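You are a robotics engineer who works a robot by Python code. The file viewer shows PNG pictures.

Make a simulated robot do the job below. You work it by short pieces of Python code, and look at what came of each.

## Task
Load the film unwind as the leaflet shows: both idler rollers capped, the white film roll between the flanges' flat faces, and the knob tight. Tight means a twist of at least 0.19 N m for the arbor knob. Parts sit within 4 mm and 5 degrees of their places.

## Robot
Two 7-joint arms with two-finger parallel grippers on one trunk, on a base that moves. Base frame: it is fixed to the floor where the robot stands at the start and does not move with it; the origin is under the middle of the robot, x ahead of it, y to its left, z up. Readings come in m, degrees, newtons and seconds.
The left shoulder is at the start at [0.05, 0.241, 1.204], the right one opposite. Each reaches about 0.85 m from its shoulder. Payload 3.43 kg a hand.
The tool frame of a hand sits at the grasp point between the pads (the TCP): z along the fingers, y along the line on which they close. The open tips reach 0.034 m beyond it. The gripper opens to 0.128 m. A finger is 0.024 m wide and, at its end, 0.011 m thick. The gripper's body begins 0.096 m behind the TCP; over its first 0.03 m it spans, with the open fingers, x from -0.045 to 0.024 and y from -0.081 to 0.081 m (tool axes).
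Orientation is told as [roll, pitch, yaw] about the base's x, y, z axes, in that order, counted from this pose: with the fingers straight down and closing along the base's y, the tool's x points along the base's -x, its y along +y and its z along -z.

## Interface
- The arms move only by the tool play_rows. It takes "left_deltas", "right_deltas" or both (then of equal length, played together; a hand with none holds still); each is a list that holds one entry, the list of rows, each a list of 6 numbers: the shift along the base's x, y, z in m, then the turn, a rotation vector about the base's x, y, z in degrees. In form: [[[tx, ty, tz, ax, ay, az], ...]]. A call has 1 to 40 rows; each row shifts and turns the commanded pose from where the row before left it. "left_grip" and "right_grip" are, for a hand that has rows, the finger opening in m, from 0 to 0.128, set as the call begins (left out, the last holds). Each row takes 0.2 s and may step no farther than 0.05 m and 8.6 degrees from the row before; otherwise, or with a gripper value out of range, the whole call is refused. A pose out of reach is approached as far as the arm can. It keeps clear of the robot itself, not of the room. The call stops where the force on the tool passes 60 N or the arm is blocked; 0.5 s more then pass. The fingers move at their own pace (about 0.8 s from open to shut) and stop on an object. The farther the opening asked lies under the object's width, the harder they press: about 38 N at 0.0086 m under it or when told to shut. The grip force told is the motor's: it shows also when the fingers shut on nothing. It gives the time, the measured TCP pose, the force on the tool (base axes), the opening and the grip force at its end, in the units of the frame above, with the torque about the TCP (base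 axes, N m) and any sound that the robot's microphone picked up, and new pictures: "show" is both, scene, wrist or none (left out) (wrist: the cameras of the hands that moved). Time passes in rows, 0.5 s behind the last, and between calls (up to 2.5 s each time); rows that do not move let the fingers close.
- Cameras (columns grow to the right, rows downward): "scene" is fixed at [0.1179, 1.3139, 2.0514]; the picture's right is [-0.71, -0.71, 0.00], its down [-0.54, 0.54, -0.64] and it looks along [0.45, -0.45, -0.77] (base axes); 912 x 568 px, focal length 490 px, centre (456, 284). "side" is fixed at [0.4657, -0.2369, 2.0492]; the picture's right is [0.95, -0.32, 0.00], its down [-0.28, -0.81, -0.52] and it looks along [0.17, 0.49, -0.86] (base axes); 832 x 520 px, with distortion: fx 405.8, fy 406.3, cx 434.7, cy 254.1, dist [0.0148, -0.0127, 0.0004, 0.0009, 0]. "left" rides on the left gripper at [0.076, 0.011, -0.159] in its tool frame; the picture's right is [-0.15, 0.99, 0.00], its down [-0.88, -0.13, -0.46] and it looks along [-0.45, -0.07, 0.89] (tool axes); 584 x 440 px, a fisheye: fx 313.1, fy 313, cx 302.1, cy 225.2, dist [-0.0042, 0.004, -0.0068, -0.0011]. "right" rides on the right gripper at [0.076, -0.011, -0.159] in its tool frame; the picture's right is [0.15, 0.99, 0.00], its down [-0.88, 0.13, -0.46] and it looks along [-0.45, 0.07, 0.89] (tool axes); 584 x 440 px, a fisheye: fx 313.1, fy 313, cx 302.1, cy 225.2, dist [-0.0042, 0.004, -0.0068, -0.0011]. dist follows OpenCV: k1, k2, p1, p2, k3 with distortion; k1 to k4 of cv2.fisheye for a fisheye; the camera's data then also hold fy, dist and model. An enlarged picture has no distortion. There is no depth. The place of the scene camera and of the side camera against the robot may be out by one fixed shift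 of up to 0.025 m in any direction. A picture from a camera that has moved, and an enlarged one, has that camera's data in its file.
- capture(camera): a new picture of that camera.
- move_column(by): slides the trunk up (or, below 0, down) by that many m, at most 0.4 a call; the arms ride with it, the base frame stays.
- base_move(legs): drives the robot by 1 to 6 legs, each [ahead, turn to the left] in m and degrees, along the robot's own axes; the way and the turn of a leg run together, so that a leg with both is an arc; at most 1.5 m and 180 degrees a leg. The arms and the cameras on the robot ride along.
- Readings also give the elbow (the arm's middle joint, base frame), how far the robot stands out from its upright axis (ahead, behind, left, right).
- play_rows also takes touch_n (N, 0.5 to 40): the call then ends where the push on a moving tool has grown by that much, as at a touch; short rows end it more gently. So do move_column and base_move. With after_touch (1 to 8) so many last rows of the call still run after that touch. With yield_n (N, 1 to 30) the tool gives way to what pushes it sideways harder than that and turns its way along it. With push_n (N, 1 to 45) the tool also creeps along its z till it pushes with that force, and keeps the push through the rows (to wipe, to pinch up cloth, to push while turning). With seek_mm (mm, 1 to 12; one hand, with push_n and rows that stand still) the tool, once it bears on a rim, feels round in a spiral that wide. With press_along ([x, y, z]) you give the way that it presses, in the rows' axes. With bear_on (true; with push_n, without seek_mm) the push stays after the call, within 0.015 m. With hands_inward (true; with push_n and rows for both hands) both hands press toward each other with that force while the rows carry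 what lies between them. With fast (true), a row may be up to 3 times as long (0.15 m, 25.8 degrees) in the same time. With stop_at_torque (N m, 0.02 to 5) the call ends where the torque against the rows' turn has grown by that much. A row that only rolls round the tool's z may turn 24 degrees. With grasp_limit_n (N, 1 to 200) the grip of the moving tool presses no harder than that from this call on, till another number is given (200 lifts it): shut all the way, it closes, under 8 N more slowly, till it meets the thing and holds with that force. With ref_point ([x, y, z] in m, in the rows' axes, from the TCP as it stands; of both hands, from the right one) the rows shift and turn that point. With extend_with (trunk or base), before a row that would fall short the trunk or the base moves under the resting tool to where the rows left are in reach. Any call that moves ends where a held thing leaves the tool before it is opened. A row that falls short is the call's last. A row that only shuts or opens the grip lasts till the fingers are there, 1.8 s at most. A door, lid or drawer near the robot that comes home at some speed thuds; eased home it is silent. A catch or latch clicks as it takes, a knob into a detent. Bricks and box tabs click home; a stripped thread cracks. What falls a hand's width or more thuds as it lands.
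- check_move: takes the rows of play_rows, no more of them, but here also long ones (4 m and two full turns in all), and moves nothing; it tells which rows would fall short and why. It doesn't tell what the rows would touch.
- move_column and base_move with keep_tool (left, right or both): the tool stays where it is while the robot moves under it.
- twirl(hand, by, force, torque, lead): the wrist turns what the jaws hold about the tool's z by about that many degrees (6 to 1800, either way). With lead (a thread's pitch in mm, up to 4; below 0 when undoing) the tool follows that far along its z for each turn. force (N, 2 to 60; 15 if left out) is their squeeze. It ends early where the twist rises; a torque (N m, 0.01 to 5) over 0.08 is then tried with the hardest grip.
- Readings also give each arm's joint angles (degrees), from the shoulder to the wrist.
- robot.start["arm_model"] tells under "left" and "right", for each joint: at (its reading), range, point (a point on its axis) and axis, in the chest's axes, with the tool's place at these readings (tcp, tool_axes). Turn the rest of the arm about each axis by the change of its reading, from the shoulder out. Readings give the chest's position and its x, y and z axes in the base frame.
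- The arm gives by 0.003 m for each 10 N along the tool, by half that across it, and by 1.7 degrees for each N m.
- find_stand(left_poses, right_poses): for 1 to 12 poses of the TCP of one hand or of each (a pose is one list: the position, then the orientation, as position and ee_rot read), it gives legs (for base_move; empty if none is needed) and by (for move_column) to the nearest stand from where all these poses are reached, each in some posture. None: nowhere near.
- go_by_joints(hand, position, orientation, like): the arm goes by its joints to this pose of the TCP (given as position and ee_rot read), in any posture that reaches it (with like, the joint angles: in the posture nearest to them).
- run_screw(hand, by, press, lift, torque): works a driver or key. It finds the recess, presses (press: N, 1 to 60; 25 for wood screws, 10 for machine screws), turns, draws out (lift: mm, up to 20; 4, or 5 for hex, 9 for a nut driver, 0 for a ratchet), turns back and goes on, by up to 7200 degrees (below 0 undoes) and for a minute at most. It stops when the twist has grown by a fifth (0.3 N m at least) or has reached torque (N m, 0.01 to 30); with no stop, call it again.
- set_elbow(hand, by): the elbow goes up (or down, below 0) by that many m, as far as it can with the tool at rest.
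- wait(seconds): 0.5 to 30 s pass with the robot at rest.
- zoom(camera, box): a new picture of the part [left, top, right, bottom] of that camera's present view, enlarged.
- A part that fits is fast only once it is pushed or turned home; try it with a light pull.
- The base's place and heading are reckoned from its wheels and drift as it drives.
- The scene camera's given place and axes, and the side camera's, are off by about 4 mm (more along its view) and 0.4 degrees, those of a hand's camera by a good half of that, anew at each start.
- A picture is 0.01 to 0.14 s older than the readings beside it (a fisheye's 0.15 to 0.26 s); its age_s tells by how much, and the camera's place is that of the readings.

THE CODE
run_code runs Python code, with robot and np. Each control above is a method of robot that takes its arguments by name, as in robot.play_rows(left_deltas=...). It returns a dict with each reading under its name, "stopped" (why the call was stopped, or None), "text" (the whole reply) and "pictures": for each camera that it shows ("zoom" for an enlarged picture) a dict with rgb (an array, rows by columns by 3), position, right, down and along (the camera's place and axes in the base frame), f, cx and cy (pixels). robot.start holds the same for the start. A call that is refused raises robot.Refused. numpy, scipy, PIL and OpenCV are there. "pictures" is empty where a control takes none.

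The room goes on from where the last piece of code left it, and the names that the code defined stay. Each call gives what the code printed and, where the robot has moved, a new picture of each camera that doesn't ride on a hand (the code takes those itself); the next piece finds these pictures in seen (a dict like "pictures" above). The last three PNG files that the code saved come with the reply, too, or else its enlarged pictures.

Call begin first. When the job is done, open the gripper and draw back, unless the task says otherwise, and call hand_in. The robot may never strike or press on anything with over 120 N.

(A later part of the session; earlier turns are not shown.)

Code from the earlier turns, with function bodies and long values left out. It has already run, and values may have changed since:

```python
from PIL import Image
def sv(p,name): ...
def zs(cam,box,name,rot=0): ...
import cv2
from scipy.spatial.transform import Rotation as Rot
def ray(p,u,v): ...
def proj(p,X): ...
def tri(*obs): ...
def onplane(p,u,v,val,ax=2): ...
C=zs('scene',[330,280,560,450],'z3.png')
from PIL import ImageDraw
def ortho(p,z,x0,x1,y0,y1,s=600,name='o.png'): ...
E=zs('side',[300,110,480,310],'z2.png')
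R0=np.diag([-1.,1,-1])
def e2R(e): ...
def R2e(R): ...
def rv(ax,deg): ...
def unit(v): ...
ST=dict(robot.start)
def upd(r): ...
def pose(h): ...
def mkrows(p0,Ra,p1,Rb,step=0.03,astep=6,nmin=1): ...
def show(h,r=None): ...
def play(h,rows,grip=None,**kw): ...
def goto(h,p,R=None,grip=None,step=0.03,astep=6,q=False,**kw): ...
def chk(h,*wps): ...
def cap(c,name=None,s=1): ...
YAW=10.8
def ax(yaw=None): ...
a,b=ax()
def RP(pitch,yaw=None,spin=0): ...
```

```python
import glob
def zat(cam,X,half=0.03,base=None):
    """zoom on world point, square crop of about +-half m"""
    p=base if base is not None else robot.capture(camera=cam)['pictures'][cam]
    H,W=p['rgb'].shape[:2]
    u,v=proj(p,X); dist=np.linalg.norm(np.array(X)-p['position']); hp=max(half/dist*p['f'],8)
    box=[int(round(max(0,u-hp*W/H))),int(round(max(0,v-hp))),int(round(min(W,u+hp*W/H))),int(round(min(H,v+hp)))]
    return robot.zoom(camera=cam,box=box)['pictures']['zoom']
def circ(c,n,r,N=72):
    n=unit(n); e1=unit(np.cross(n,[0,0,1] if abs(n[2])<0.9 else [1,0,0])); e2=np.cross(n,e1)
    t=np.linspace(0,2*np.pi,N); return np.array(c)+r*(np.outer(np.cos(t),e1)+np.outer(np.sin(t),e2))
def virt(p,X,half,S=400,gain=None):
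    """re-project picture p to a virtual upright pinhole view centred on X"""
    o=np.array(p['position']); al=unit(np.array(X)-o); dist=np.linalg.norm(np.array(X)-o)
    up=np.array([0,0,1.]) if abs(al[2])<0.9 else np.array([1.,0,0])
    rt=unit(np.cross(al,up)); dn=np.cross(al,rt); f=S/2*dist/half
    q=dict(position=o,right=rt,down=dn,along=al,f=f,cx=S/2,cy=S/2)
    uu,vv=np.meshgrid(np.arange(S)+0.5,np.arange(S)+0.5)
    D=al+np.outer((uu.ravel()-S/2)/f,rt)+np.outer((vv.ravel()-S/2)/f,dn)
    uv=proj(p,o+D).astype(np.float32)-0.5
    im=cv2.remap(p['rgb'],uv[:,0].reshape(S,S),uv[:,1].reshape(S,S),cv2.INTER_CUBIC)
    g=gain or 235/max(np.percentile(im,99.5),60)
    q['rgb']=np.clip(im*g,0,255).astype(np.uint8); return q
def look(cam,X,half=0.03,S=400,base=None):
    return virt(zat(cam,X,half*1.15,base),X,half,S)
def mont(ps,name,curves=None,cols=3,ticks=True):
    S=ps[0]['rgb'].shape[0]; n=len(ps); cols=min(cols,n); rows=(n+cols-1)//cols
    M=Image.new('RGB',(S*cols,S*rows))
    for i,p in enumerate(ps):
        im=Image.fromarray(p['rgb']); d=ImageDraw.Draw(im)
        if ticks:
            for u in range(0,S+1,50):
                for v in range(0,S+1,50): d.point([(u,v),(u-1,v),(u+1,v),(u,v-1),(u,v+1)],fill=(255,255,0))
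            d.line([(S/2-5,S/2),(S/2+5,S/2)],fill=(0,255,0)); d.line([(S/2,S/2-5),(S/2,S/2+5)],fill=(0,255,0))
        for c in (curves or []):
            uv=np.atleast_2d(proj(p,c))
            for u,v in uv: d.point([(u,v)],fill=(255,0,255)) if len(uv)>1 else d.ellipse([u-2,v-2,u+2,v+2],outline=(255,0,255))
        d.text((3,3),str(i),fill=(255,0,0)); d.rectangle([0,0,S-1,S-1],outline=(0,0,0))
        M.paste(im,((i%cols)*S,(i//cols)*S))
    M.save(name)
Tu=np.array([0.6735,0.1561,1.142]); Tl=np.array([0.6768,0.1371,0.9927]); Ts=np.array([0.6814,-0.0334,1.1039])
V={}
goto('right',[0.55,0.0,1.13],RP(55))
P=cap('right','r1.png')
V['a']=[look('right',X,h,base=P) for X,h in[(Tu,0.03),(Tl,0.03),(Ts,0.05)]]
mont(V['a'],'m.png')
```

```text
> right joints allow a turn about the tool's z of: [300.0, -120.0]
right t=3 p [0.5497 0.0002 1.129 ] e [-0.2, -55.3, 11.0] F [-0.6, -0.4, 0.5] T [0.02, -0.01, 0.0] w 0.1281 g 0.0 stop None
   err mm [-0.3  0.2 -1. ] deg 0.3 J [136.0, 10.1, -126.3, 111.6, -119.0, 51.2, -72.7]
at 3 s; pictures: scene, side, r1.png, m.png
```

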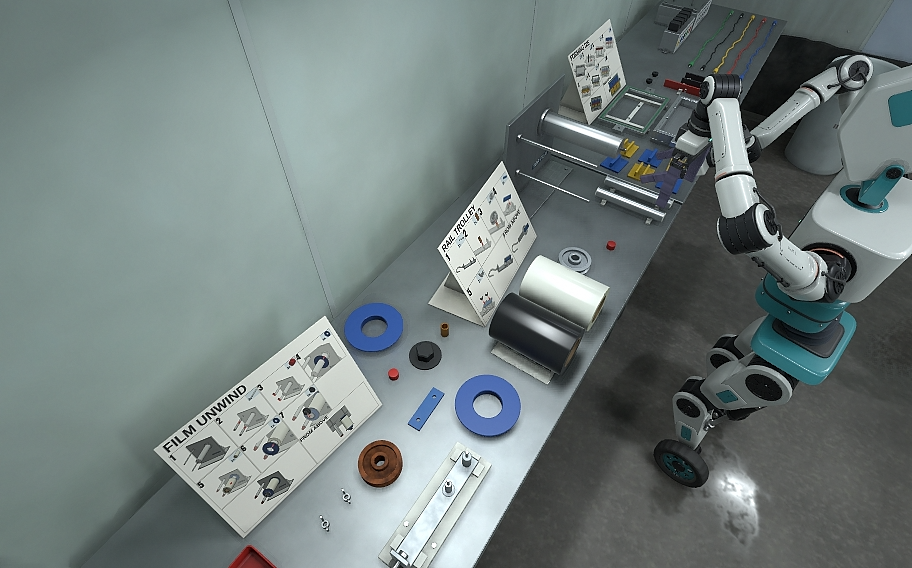

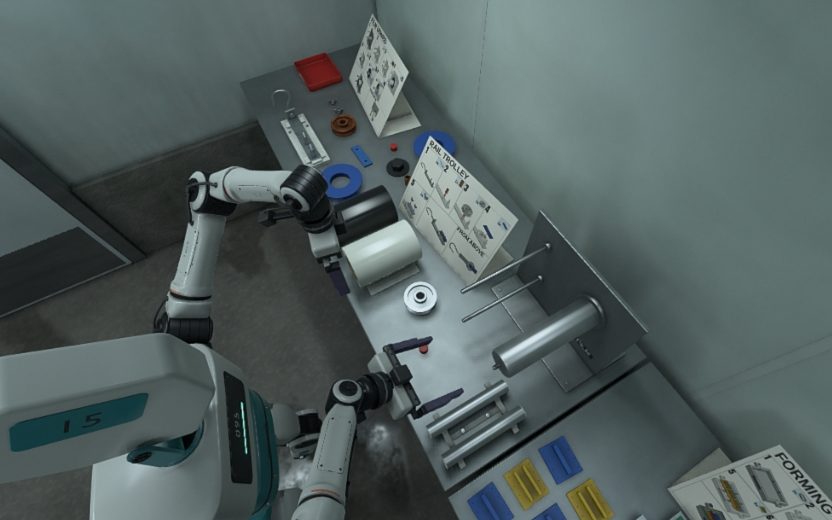

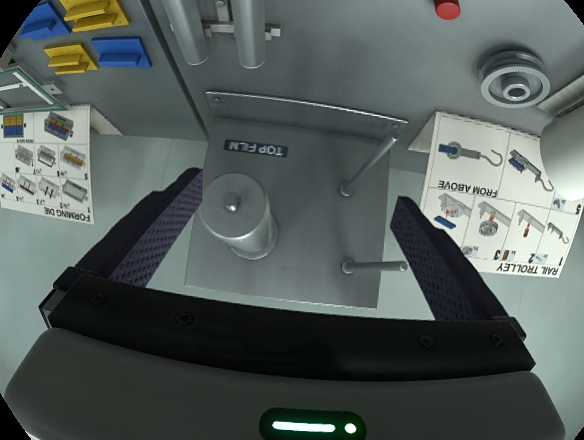

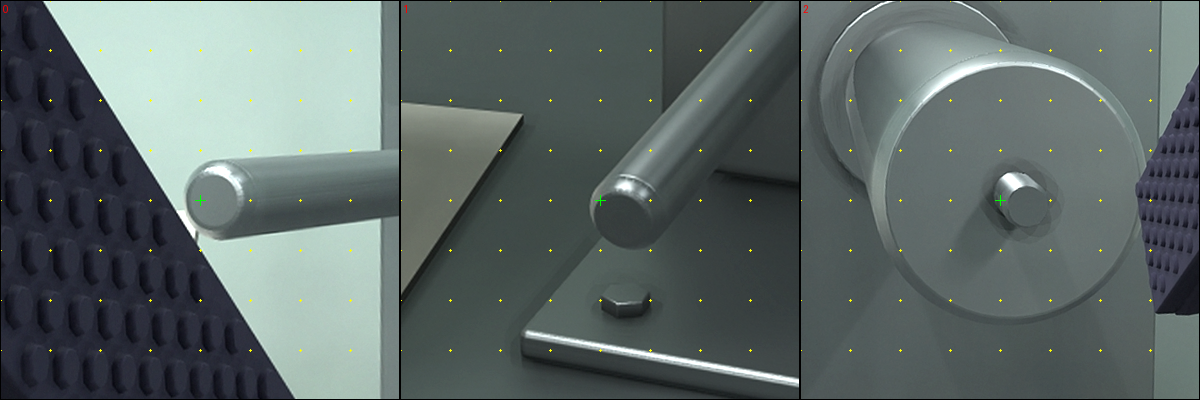

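```python
goto('right',[0.59,0.14,1.04],RP(70))
P=cap('right')
V['b']=[look('right',X,h,base=P) for X,h in[(Tu,0.03),(Tl,0.03),(Ts,0.05)]]
goto('right',[0.58,-0.07,1.02],RP(70,25))
P=cap('right')
V['c']=[look('right',X,h,base=P) for X,h in[(Tu,0.03),(Tl,0.03),(Ts,0.05)]]
mont(V['b']+V['c'],'m.png')
```

```text
> right joints allow a turn about the tool's z of: [250.0, -10.0]
right t=5 p [0.5905 0.1389 1.0392] e [0.0, -69.6, 11.0] F [-0.4, 0.2, -0.1] T [-0.01, -0.03, 0.01] w 0.1281 g 0.1 stop None
   err mm [ 0.5 -1.1 -0.8] deg 0.4 J [109.6, -14.3, -125.5, 85.8, -144.9, 65.5, -58.5]
  > right hand out of reach, approached as far as the arm can: row 5 (row 5: joint 3, 5 at its end (1 is at the shoulder); short by 0.011 m and 1.0 degrees)
  > right joints allow a turn about the tool's z of: [220.0, -140.0]
right t=6 p [0.5833 0.0199 1.0298] e [0.0, -69.7, 18.6] F [-0.2, -0.1, -0.8] T [-0.01, 0.03, -0.01] w 0.1281 g 0.1 stop None
   err mm [ 3.3 89.9  9.8] deg 6.4 J [124.4, -5.1, -146.8, 109.1, -164.3, 55.3, -30.4]
at 7 s; pictures: scene, side, m.png
```

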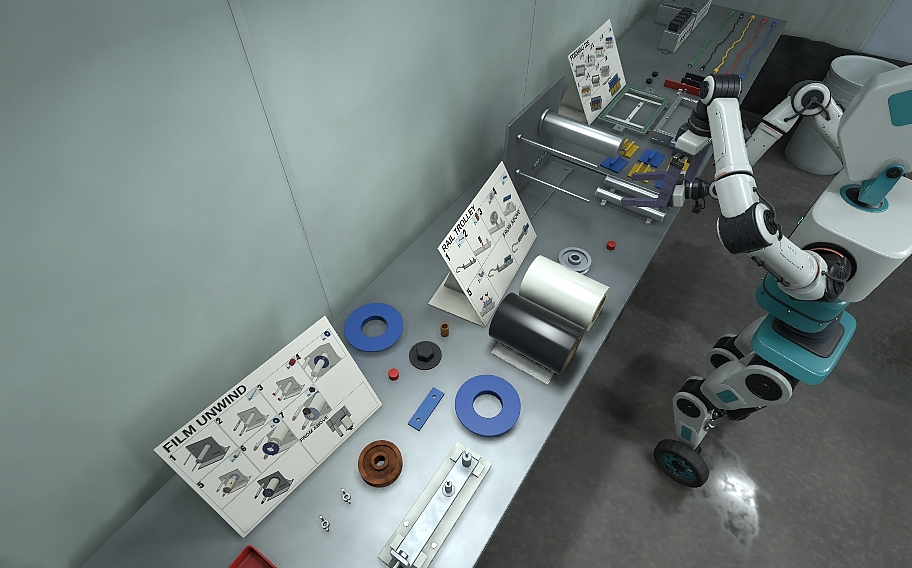

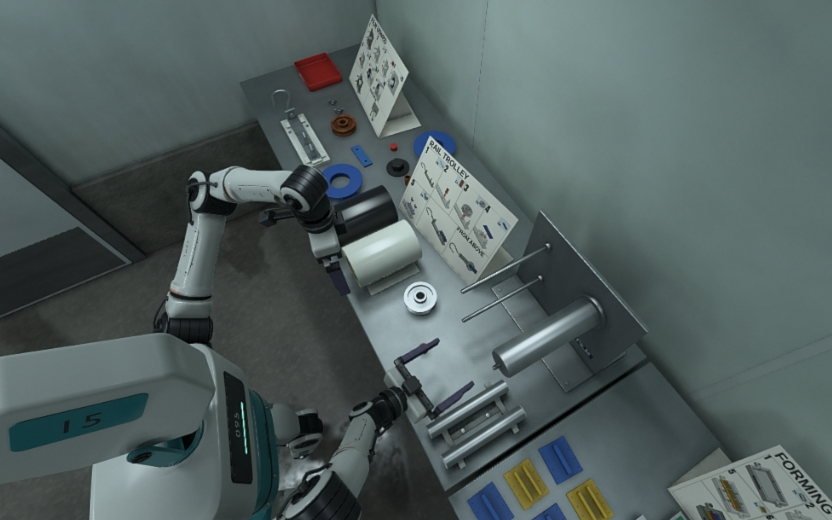

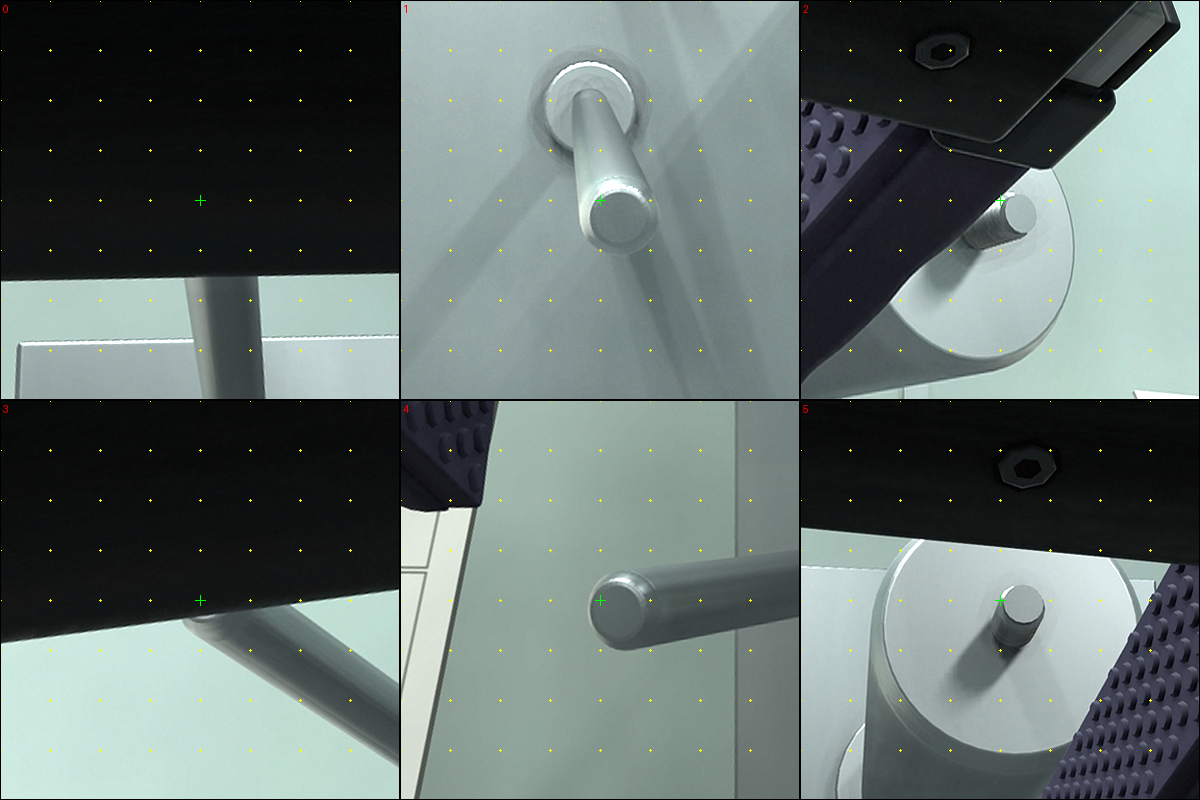

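```python
print(tri((V['a'][1],220,217),(V['b'][1],219,217),(V['c'][1],216,212)))
print(tri((V['a'][2],226,205),(V['b'][2],218,214),(V['c'][2],223,204)))
print(tri((V['a'][2],216,191),(V['c'][2],213,222)))
AM=robot.start['arm_model']
def fk(h,q,chest=None,full=False):
    m=AM[h]; Rr=np.eye(3); t=np.zeros(3); pts=[]; axs=[]
    for i in range(7):
        p=np.array(m['point'][i]); ax_=unit(m['axis'][i]); pts.append(Rr@p+t); axs.append(Rr@ax_)
        Ri=rv(ax_,q[i]-m['at'][i]); t=t+Rr@(p-Ri@p); Rr=Rr@Ri
    P=Rr@np.array(m['tcp'])+t; RT=Rr@np.array(m['tool_axes']).T
    cp,cR=chest if chest is not None else (np.array(ST['chest position']),np.array(ST['chest axes']).T)
    if full: return cR@P+cp,cR@RT,np.array(pts)@cR.T+cp,np.array(axs)@cR.T
    return cR@P+cp,cR@RT
p,R=fk('right',ST['right_joint angles']); print(p,R2e(R),ST['right_position'],ST['right_ee_rot'],ST['chest position'])
def ik(h,p,R,q0,chest=None,it=80,center=0.0):
    lim=np.array(AM[h]['range']); q=np.array(q0,float); mid=lim.mean(1); half=(lim[:,1]-lim[:,0])/2
    for k in range(it):
        P,RT,pts,axs=fk(h,q,chest,True)
        e=np.r_[p-P,0.3*Rot.from_matrix(R@RT.T).as_rotvec()]
        J=np.vstack([np.cross(axs,P-pts).T,0.3*axs.T])
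        Jp=J.T@np.linalg.inv(J@J.T+1e-4*np.eye(6))
        dq=Jp@e
        if center and k<it-10: dq+=(np.eye(7)-Jp@J)@(-center*((q-mid)/half)**5)
        n=np.abs(dq).max()
        if n>0.3: dq*=0.3/n
        q=np.clip(q+np.degrees(dq),lim[:,0],lim[:,1])
        if not center and np.linalg.norm(e)<1e-4: break
    P,RT=fk(h,q,chest); err=np.linalg.norm(np.r_[p-P,0.3*Rot.from_matrix(R@RT.T).as_rotvec()])
    return q,err,np.minimum(q-lim[:,0],lim[:,1]-q).min()
def iks(h,p,R,chest=None,N=16,pr=True):
    lim=np.array(AM[h]['range']); rng=np.random.default_rng(0); out=[]
    for i in range(N):
        q,e,m=ik(h,np.array(p,float),R,rng.uniform(lim[:,0],lim[:,1])*0.8,chest,center=0.3)
        if e<0.002 and not any(np.abs(q-o[0]).max()<20 for o in out): out.append((q,m))
    out.sort(key=lambda o:-o[1])
    if pr:
        for q,m in out: print('   ',q.round(0),'margin %.0f'%m,'elbow',fk(h,q,chest,True)[2][3].round(2))
    return out
for nm,p,R in [('grasp45',[0.56,-0.078,0.89],RP(45)),('start45',[0.48,0.1,0.993],RP(45)),('end45',[0.68,0.137,0.993],RP(45)),('horiz',[0.68,0.137,0.993],RP(90)),('horiz180',[0.68,0.137,0.993],RP(90,spin=180))]:
    for h in['right','left']:
        print(nm,h); iks(h,p,R)
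```

```text
(array([0.6771, 0.1341, 0.9906]), array([0.0003, 0.0004, 0.0005]))
(array([ 0.6831, -0.0395,  1.1023]), array([0.0004, 0.0009, 0.001 ]))
(array([ 0.6979, -0.0364,  1.1034]), array([0.0006, 0.0006]))
[0.5837 0.0187 1.0298] [ -0.0197 -69.6882  18.6119] [0.5833, 0.0199, 1.0298] [0.0, -69.7, 18.6] [0.0001, -0.0002, 1.2043]
grasp45 right
    [ 52.  30. -72. 106.  19. -72.  62.] margin 38 elbow [ 0.27 -0.38  1.04]
    [ 29.  17. -43. 106.   7. -78.  37.] margin 37 elbow [ 0.21 -0.32  0.95]
    [  79.   31. -105.  106. -153.   62.  -94.] margin 11 elbow [ 0.32 -0.39  1.15]
    [ 11. -23.  -7. 106. 164.  74. 170.] margin 0 elbow [ 0.12 -0.12  0.93]
grasp45 left
    [ 56.  -8. -76.  73.   7. -91.  83.] margin 15 elbow [0.3  0.18 1.04]
    [  86.  -11. -114.   73. -133.   77.  -70.] margin 12 elbow [0.35 0.16 1.18]
    [  31.  -23.  -43.   73.  148.   85. -125.] margin 0 elbow [0.21 0.11 0.97]
start45 right
    [ 104.   -3. -110.  103. -128.   75.  -73.] margin 20 elbow [ 0.35 -0.21  1.27]
    [ 71.   1. -82. 103.  28. -97.  81.] margin 18 elbow [ 0.34 -0.23  1.11]
    [  28.  -20.  -48.  103.  160.  100. -148.] margin 3 elbow [ 0.2  -0.12  0.96]
start45 left
    [ 107.   22. -116.  124. -129.   85.  -60.] margin 20 elbow [0.33 0.34 1.28]
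    [  19.  -10.  -32.  124.  -30. -108.   25.] margin 7 elbow [0.17 0.18 0.92]
    [  19.  -10.  -32.  124.  151.  108. -154.] margin 7 elbow [0.17 0.18 0.92]
end45 right
    [ 80. -16. -79.  43.  38. -62.  55.] margin 7 elbow [ 0.34 -0.14  1.16]
    [  91.  -16. -104.   43. -119.   54. -117.] margin 7 elbow [ 0.34 -0.14  1.2 ]
end45 left
    [ 79.  24. -81.  82.  37. -77.  72.] margin 38 elbow [0.34 0.35 1.15]
    [  96.   22. -107.   82. -129.   65.  -95.] margin 35 elbow [0.34 0.34 1.23]
    [ 55.  11. -42.  82.   9. -87.  47.] margin 28 elbow [0.31 0.29 1.04]
    [  44.  -11.  -12.   82.  162.   85. -158.] margin 2 elbow [0.27 0.18 1.  ]
horiz right
    [ 54. -11. -75.  54. -45. -51.  96.] margin 12 elbow [ 0.3  -0.16  1.03]
    [ 45. -15. -58.  54. 122.  44. -92.] margin 8 elbow [ 0.27 -0.15  1.  ]
horiz left
    [ 31.  11. -44.  86. -52. -54.  76.] margin 34 elbow [0.22 0.29 0.95]
    [  28.    7.  -38.   86.  125.   50. -108.] margin 30 elbow [0.21 0.27 0.94]
horiz180 right
    [ 56. -11. -79.  54. -42. -53. -82.] margin 12 elbow [ 0.3  -0.17  1.04]
    [ 44. -15. -56.  54. 120.  43.  87.] margin 8 elbow [ 0.26 -0.14  1.  ]
horiz180 left
    [ 38.  16. -54.  86. -47. -61. -98.] margin 39 elbow [0.24 0.31 0.97]
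    [ 25.   3. -31.  86. 122.  45.  68.] margin 26 elbow [0.2  0.25 0.93]
at 7 s; pictures: none, as the robot has not moved
```

```python
Tl=np.array([0.6771,0.1341,0.9906]); Ts=np.array([0.6831,-0.0395,1.1023])
o,d=ray(V['b'][1],190,106); t=(0.266-(o-Tl)@a)/(d@a); X=o+d*t; print('root',X,np.degrees(np.arctan2(*(X-Tl)[[1,0]])))
o,d=ray(V['a'][0],213.5,201.5); t=(-(o-Tl)@a)/(d@a); Tu=o+d*t; print('Tu',Tu)
goto('right',[0.55,-0.02,1.06],RP(40))
goto('right',[0.50,-0.12,1.0],RP(35))
P=cap('right','r1.png')
An=np.array([0.4986,-0.092,0.891]); Bn=np.array([0.5142,-0.169,0.891]); Af=An+0.25*a; Bf=Bn+0.25*a
V['d']=[look('right',X,h,base=P) for X,h in[(An,0.03),(Bn,0.03),(Af,0.03),(Bf,0.03)]]
mont(V['d'],'m.png',cols=4)
```

```text
root [0.9383 0.1842 0.9915] 10.84794392515088
Tu [0.6734 0.1536 1.1418]
  > right joints allow a turn about the tool's z of: [310.0, -80.0]
right t=8 p [ 0.5495 -0.0198  1.0594] e [-0.3, -39.9, 11.2] F [-0.4, -0.2, -0.2] T [0.03, 0.0, 0.0] w 0.1281 g 0.1 stop None
   err mm [-0.5  0.2 -0.6] deg 0.3 J [134.0, 7.4, -133.9, 105.1, -99.6, 40.3, -88.5]
  > right joints allow a turn about the tool's z of: [320.0, -90.0]
right t=10 p [ 0.5016 -0.1215  0.9997] e [0.0, -35.3, 11.0] F [-0.1, 0.8, -0.1] T [0.02, -0.03, 0.0] w 0.1281 g 0.1 stop None
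   err mm [ 1.6 -1.5 -0.3] deg 0.4 J [120.4, 34.2, -126.5, 121.9, -117.3, 53.8, -92.5]
at 10 s; pictures: scene, side, r1.png, m.png
```

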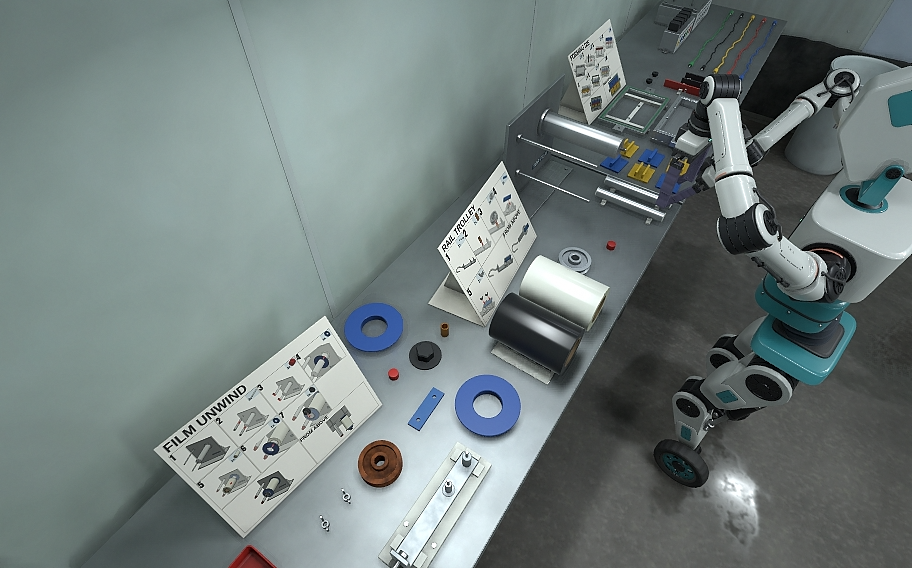

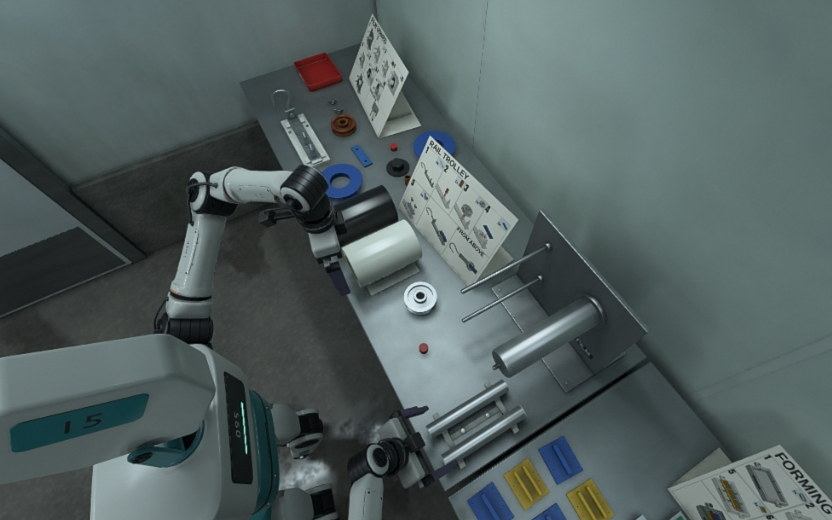

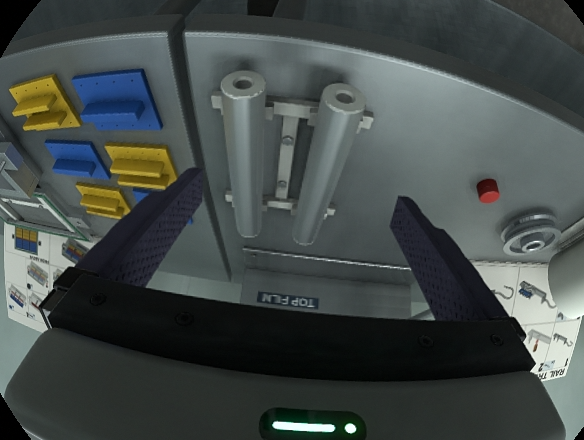

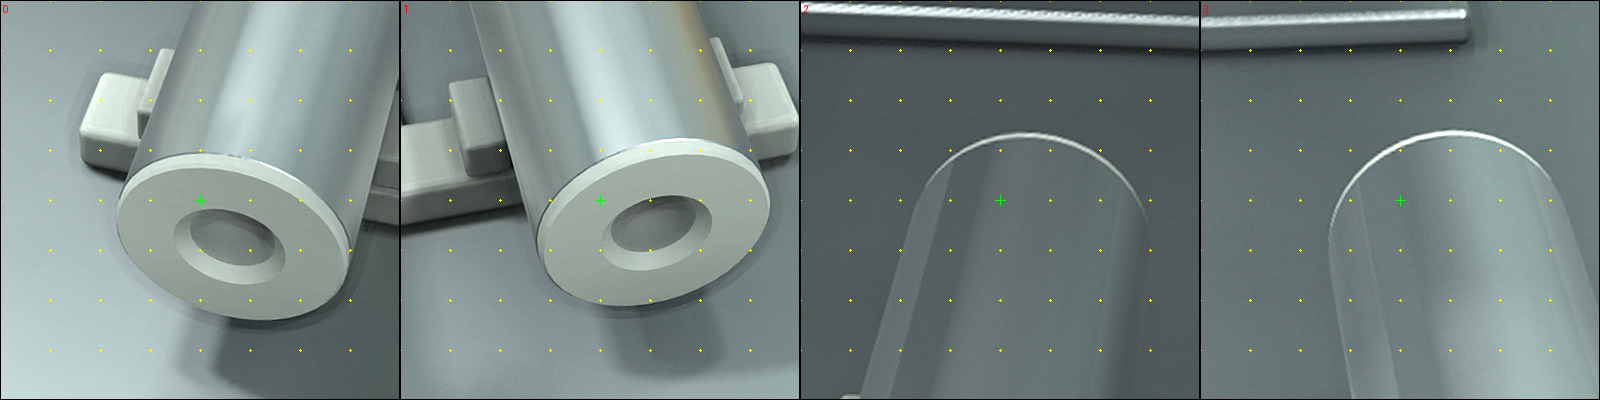

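```python
goto('right',[0.52,-0.06,0.98],RP(20))
P=cap('right','r1.png')
V['e']=[look('right',X,h,base=P) for X,h in[(An,0.03),(Bn,0.03),(Af,0.03),(Bf,0.03)]]
mont(V['e'],'m.png',cols=4)
```

```text
> right joints allow a turn about the tool's z of: [290.0, -60.0]
right t=11 p [ 0.5197 -0.0581  0.9796] e [0.1, -19.5, 10.3] F [-0.1, -0.2, -0.3] T [0.0, -0.04, 0.0] w 0.1281 g 0.1 stop None
   err mm [-0.3  1.9 -0.4] deg 0.7 J [114.0, 19.2, -120.1, 99.1, -89.1, 57.8, -111.5]
at 11 s; pictures: scene, side, r1.png, m.png
```

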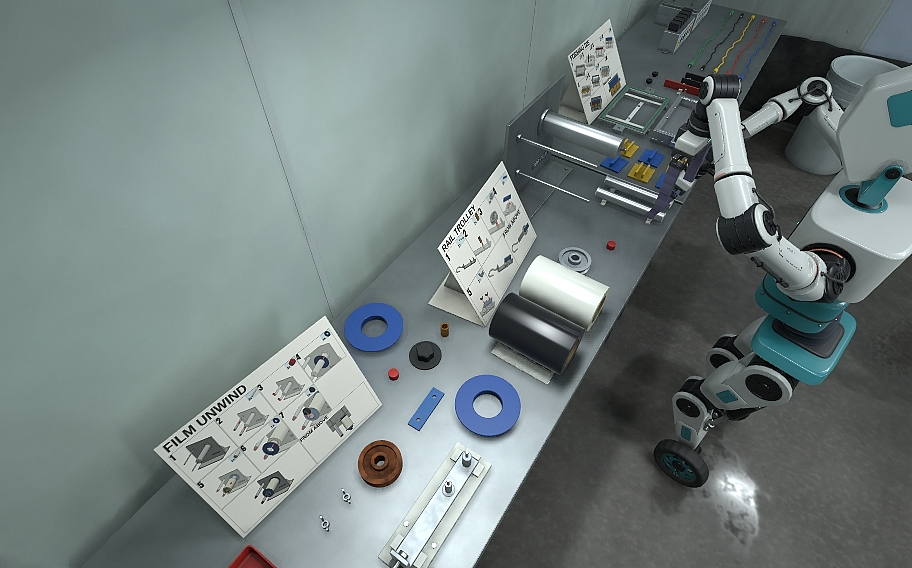

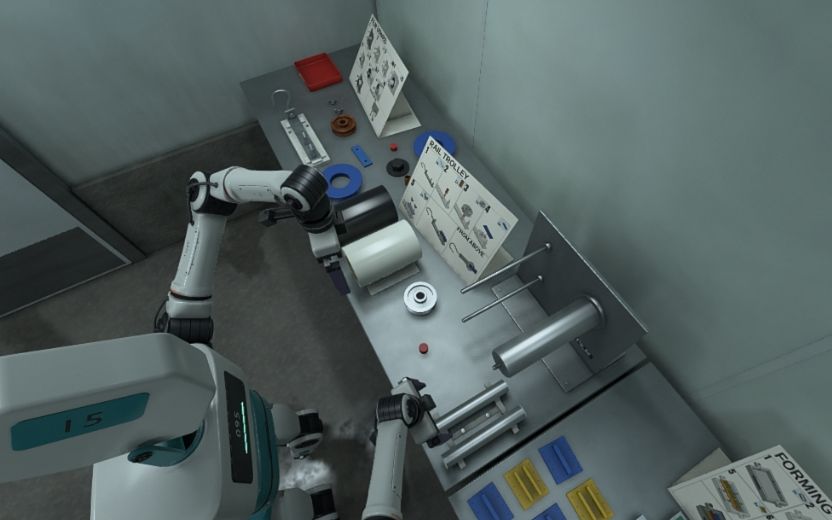

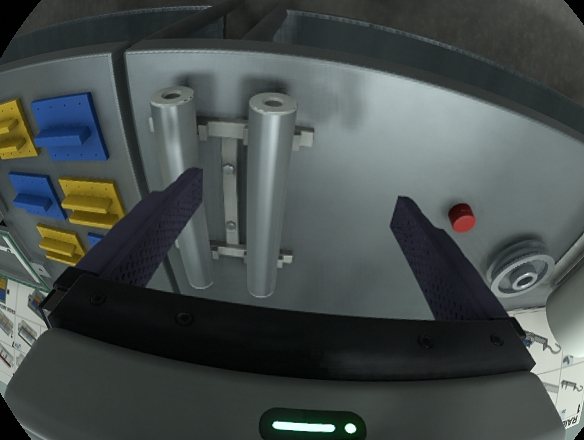

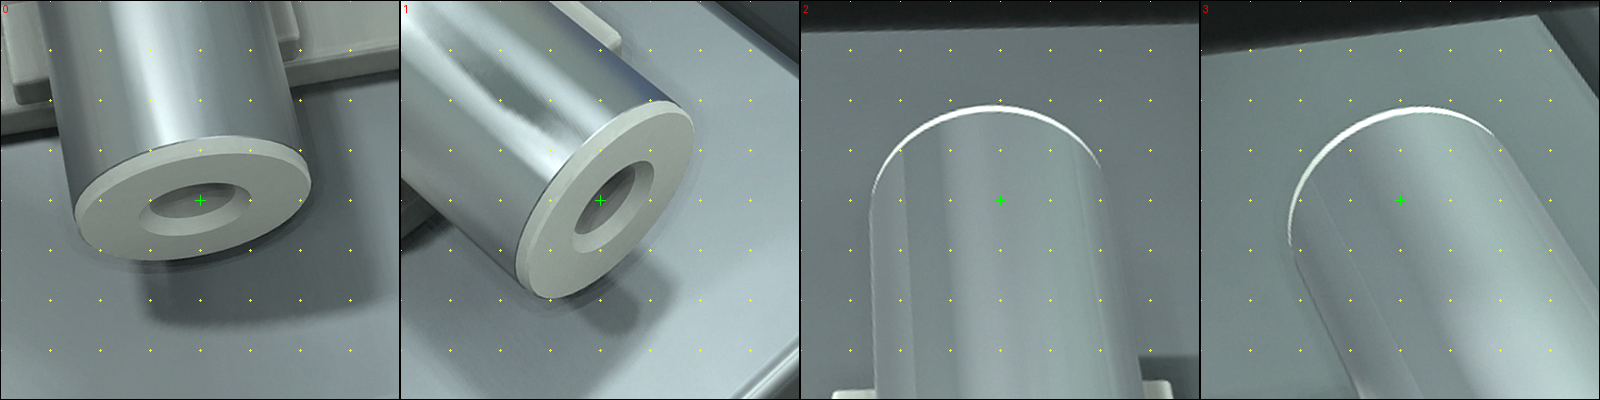

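```python
An,e1=tri((V['d'][0],230,246),(V['e'][0],195,209)); Bn,e2=tri((V['d'][1],256,233),(V['e'][1],214,207)); print(An,e1,Bn,e2,np.linalg.norm(An-Bn))
print(tri((V['d'][2],235,222),(V['e'][2],188,200)),tri((V['d'][3],243,222),(V['e'][3],200,205)))
cs=[circ(An,a,0.017),circ(Bn,a,0.017),circ(An+0.25*a,a,0.018),circ(Bn+0.25*a,a,0.018)]
mont(V['d']+V['e'],'m.png',curves=cs,cols=4)
```

```text
[ 0.509  -0.0917  0.8671] [0.0008 0.0008] [ 0.5239 -0.1783  0.8698] [0.0006 0.0006] 0.08788447168574497
(array([ 0.7857, -0.0381,  0.8663]), array([0.001, 0.001])) (array([ 0.795 , -0.1254,  0.8699]), array([0.0006, 0.0006]))
at 11 s; pictures: m.png
```

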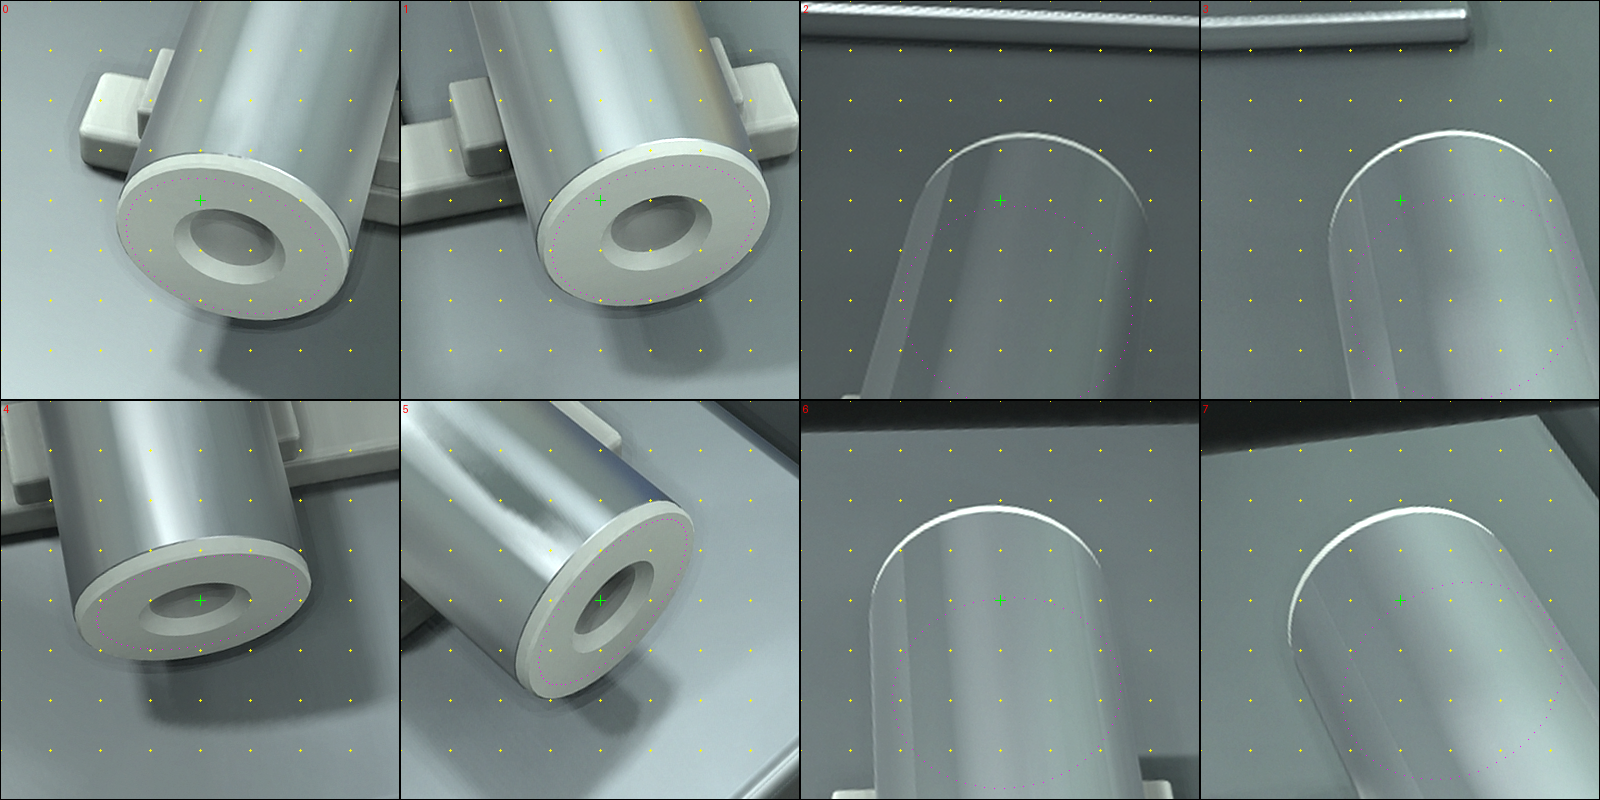

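```python
def wait(s=0.6): return upd(robot.wait(seconds=s))
print(V['e'][0]['position'])
wait(1.0); show('right')
P=cap('right')
An=np.array([0.4986,-0.092,0.891]); Bn=np.array([0.5142,-0.169,0.891]); Af=An+0.25*a; Bf=Bn+0.25*a
V['e2']=[look('right',X,h,base=P) for X,h in[(An,0.03),(Bn,0.03),(Af,0.03),(Bf,0.03)]]
print(V['e2'][0]['position'],P['age_s'])
goto('right',[0.50,-0.19,0.98],RP(35)); wait(1.0); show('right')
P=cap('right')
V['d2']=[look('right',X,h,base=P) for X,h in[(An,0.03),(Bn,0.03),(Af,0.03),(Bf,0.03)]]
mont(V['e2']+V['d2'],'m.png',cols=4)
```

```text
[ 0.3971 -0.0918  1.1047]
right t=12 p [ 0.5189 -0.0584  0.9804] e [0.1, -19.7, 10.3] F [0.5, 0.5, 0.1] T [-0.01, 0.0, -0.04] w 0.1281 g 0.0 stop None
[ 0.3969 -0.0932  1.1043] 0.193
  > right joints allow a turn about the tool's z of: [340.0, -80.0]
right t=13 p [ 0.5009 -0.1907  0.9805] e [0.1, -34.9, 11.0] F [-0.1, -0.3, -0.4] T [-0.01, -0.05, -0.01] w 0.1281 g 0.1 stop None
   err mm [ 0.9 -0.7  0.5] deg 0.3 J [115.9, 50.0, -126.0, 124.4, -121.5, 53.7, -104.1]
right t=14 p [ 0.5011 -0.1905  0.9805] e [-0.1, -35.0, 10.8] F [-0.2, -1.1, 0.6] T [-0.03, 0.0, -0.01] w 0.1281 g 0.2 stop None
at 14 s; pictures: scene, side, m.png
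```

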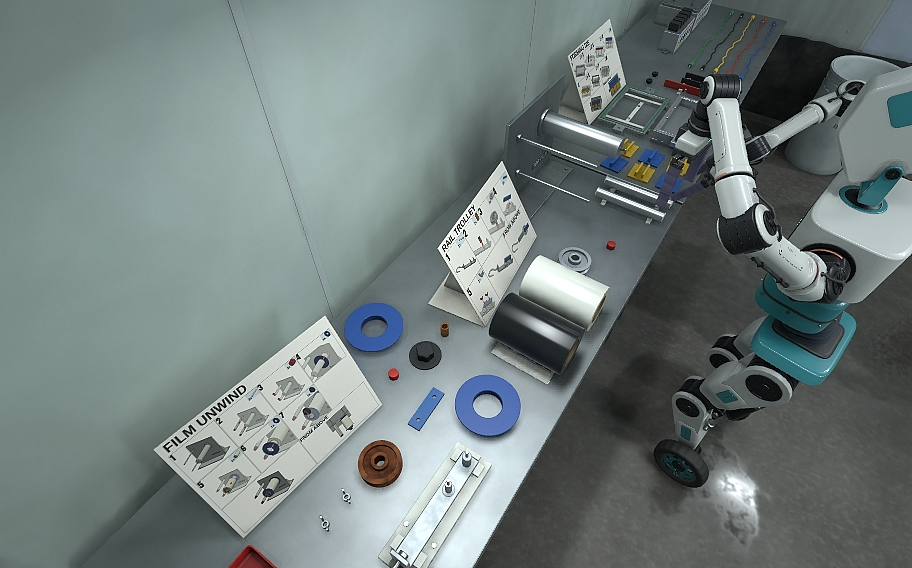

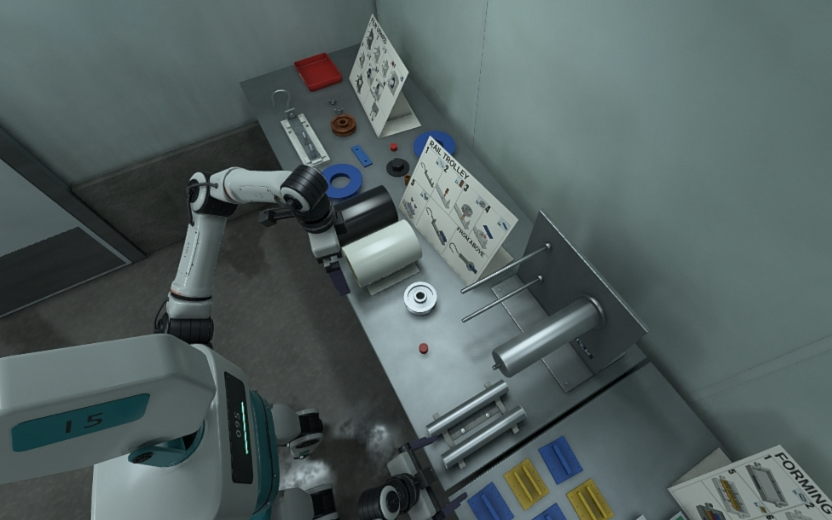

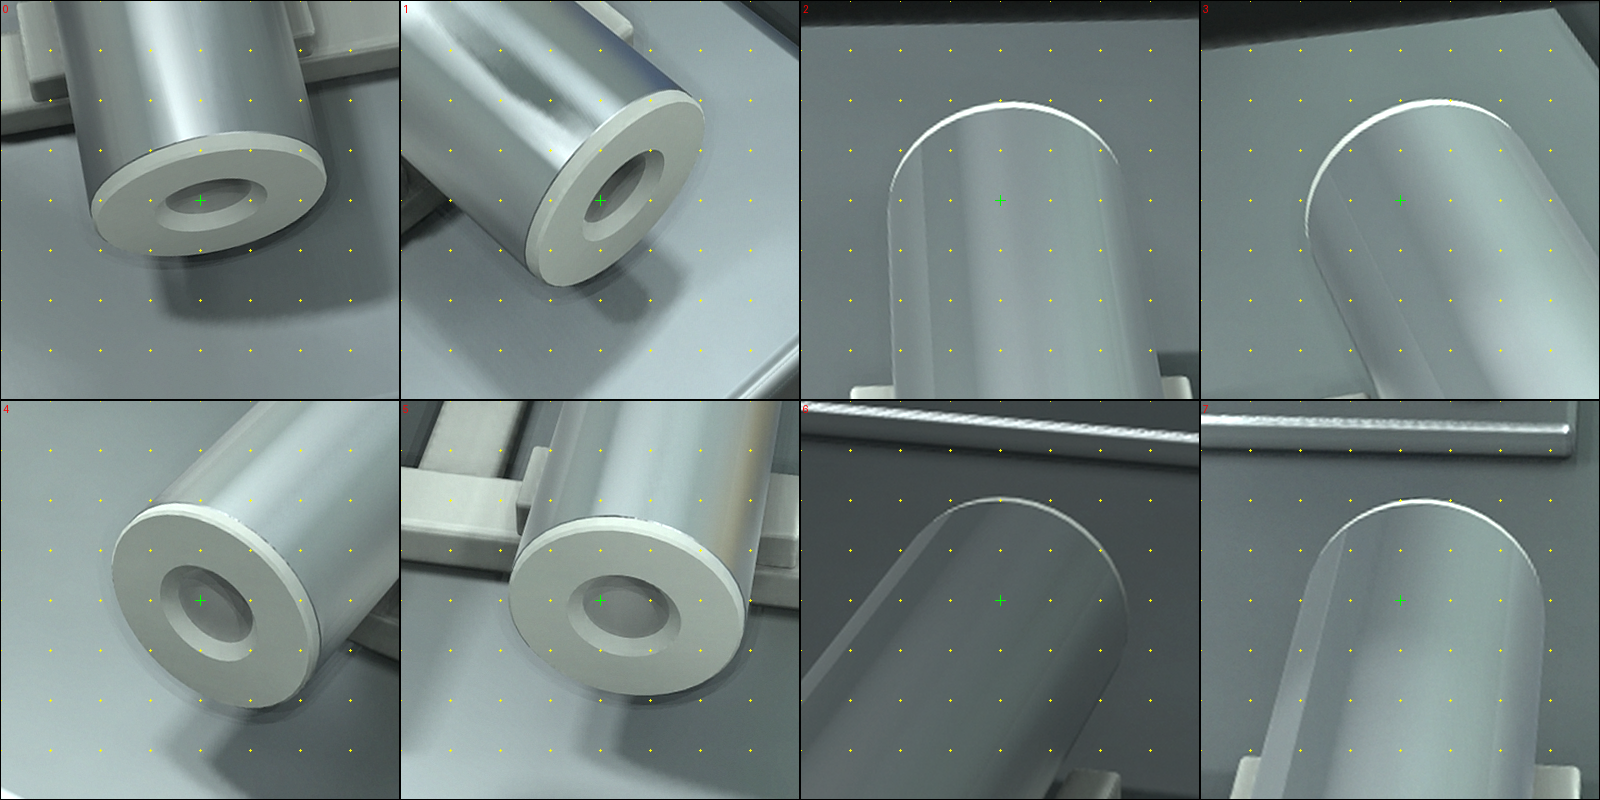

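```python
An,e1=tri((V['d2'][0],205,213),(V['e2'][0],211,204)); Bn,e2=tri((V['d2'][1],224,215),(V['e2'][1],223,196)); print(An,e1,Bn,e2,np.linalg.norm(An-Bn))
cs=[circ(An,a,0.017),circ(Bn,a,0.017),circ(An+0.25*a,a,0.018),circ(Bn+0.25*a,a,0.018)]
mont(V['d2']+V['e2'],'m.png',curves=cs,cols=4)
```

```text
[ 0.4983 -0.0936  0.8897] [0.0002 0.0002] [ 0.5139 -0.1729  0.8894] [0.0001 0.0001] 0.08086721914650323
at 14 s; pictures: m.png
```

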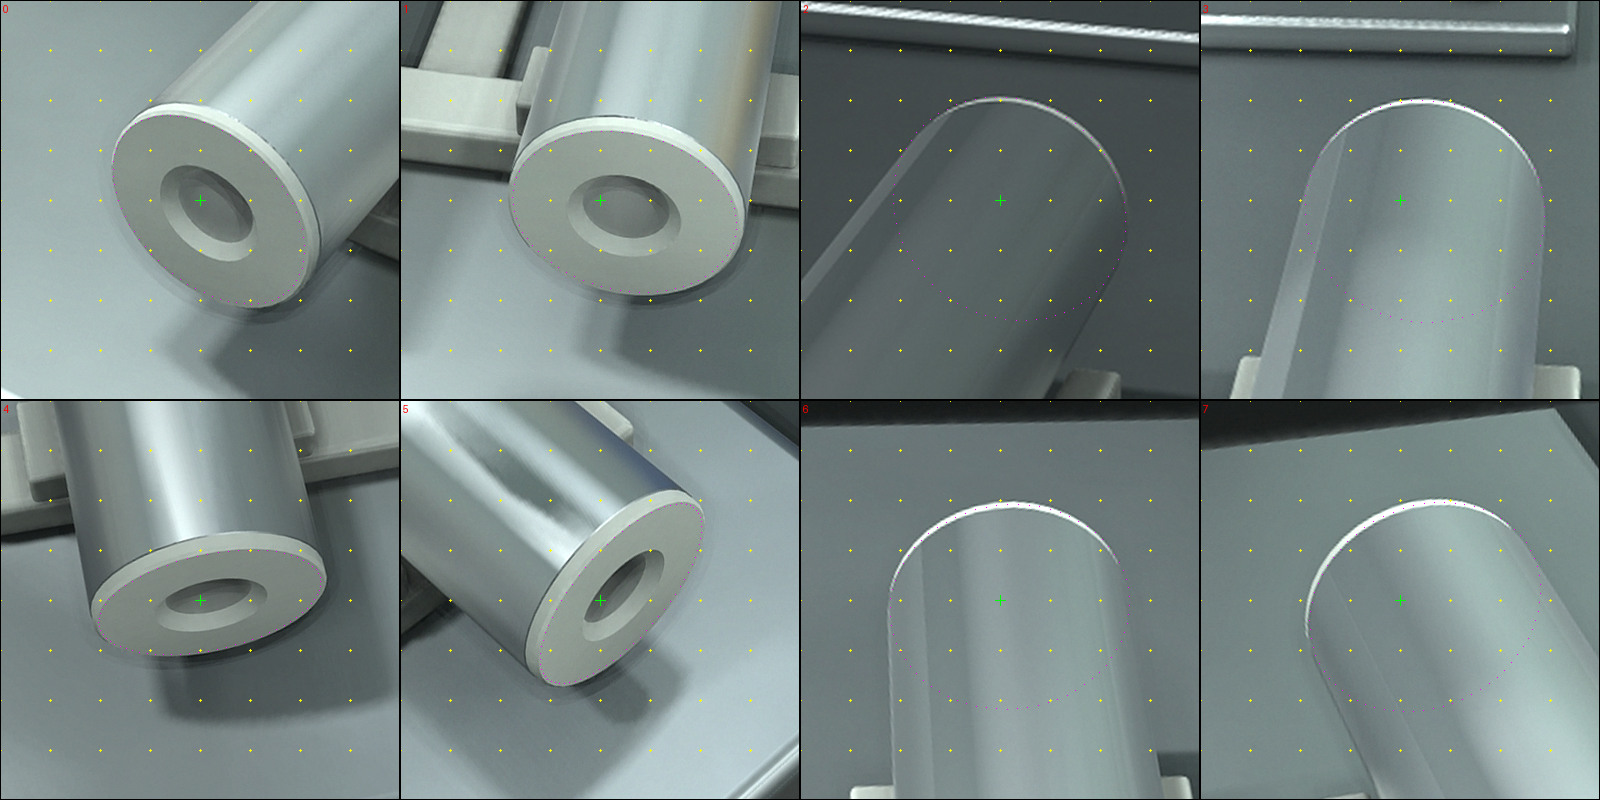

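```python
def gw(h,p,R=None,**kw):
    r=goto(h,p,R,q=True,**kw); wait(0.6); p1,Rb=pose(h); ST['stopped']=r['stopped']; show(h)
    print('   err mm',((p1-p)*1000).round(1),'J',ST[h+'_joint angles']); return r
gw('right',[0.54,-0.06,1.13],RP(55,20))
P=cap('right'); V['a']=[look('right',X,h,base=P) for X,h in[(Tu,0.03),(Tl,0.03),(Ts,0.05)]]
gw('right',[0.60,0.08,1.13],RP(55,11))
P=cap('right'); V['b']=[look('right',X,h,base=P) for X,h in[(Tu,0.03),(Tl,0.03),(Ts,0.05)]]
gw('right',[0.60,0.15,1.10],RP(55,11))
P=cap('right'); V['c']=[look('right',X,h,base=P) for X,h in[(Tu,0.03),(Tl,0.03),(Ts,0.05)]]
mont(V['a']+V['b']+V['c'],'m.png')
```

```text
> right joints allow a turn about the tool's z of: [330.0, -110.0]
right t=17 p [ 0.5413 -0.0603  1.1311] e [0.0, -54.7, 19.9] F [0.3, -0.2, 0.4] T [0.0, 0.02, -0.03] w 0.1281 g 0.1 stop None
   err mm [ 1.3 -0.3  1.1] J [121.3, 35.9, -111.9, 120.9, -126.0, 55.4, -97.0]
  > right joints allow a turn about the tool's z of: [300.0, -90.0]
right t=19 p [0.5992 0.079  1.1274] e [0.1, -55.4, 11.2] F [-0.6, 0.6, -0.5] T [-0.01, -0.01, 0.03] w 0.1281 g 0.1 stop None
   err mm [-0.8 -1.  -2.6] J [114.4, 4.0, -107.2, 89.8, -122.7, 63.8, -90.7]
  > right joints allow a turn about the tool's z of: [290.0, -80.0]
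right t=20 p [0.5999 0.1502 1.1015] e [-0.3, -55.0, 11.2] F [-0.2, 0.4, -0.2] T [0.02, 0.01, 0.0] w 0.1281 g 0.1 stop None
   err mm [-0.1  0.2  1.5] J [109.9, -9.8, -107.5, 75.2, -122.5, 64.3, -90.8]
at 20 s; pictures: scene, side, m.png
```

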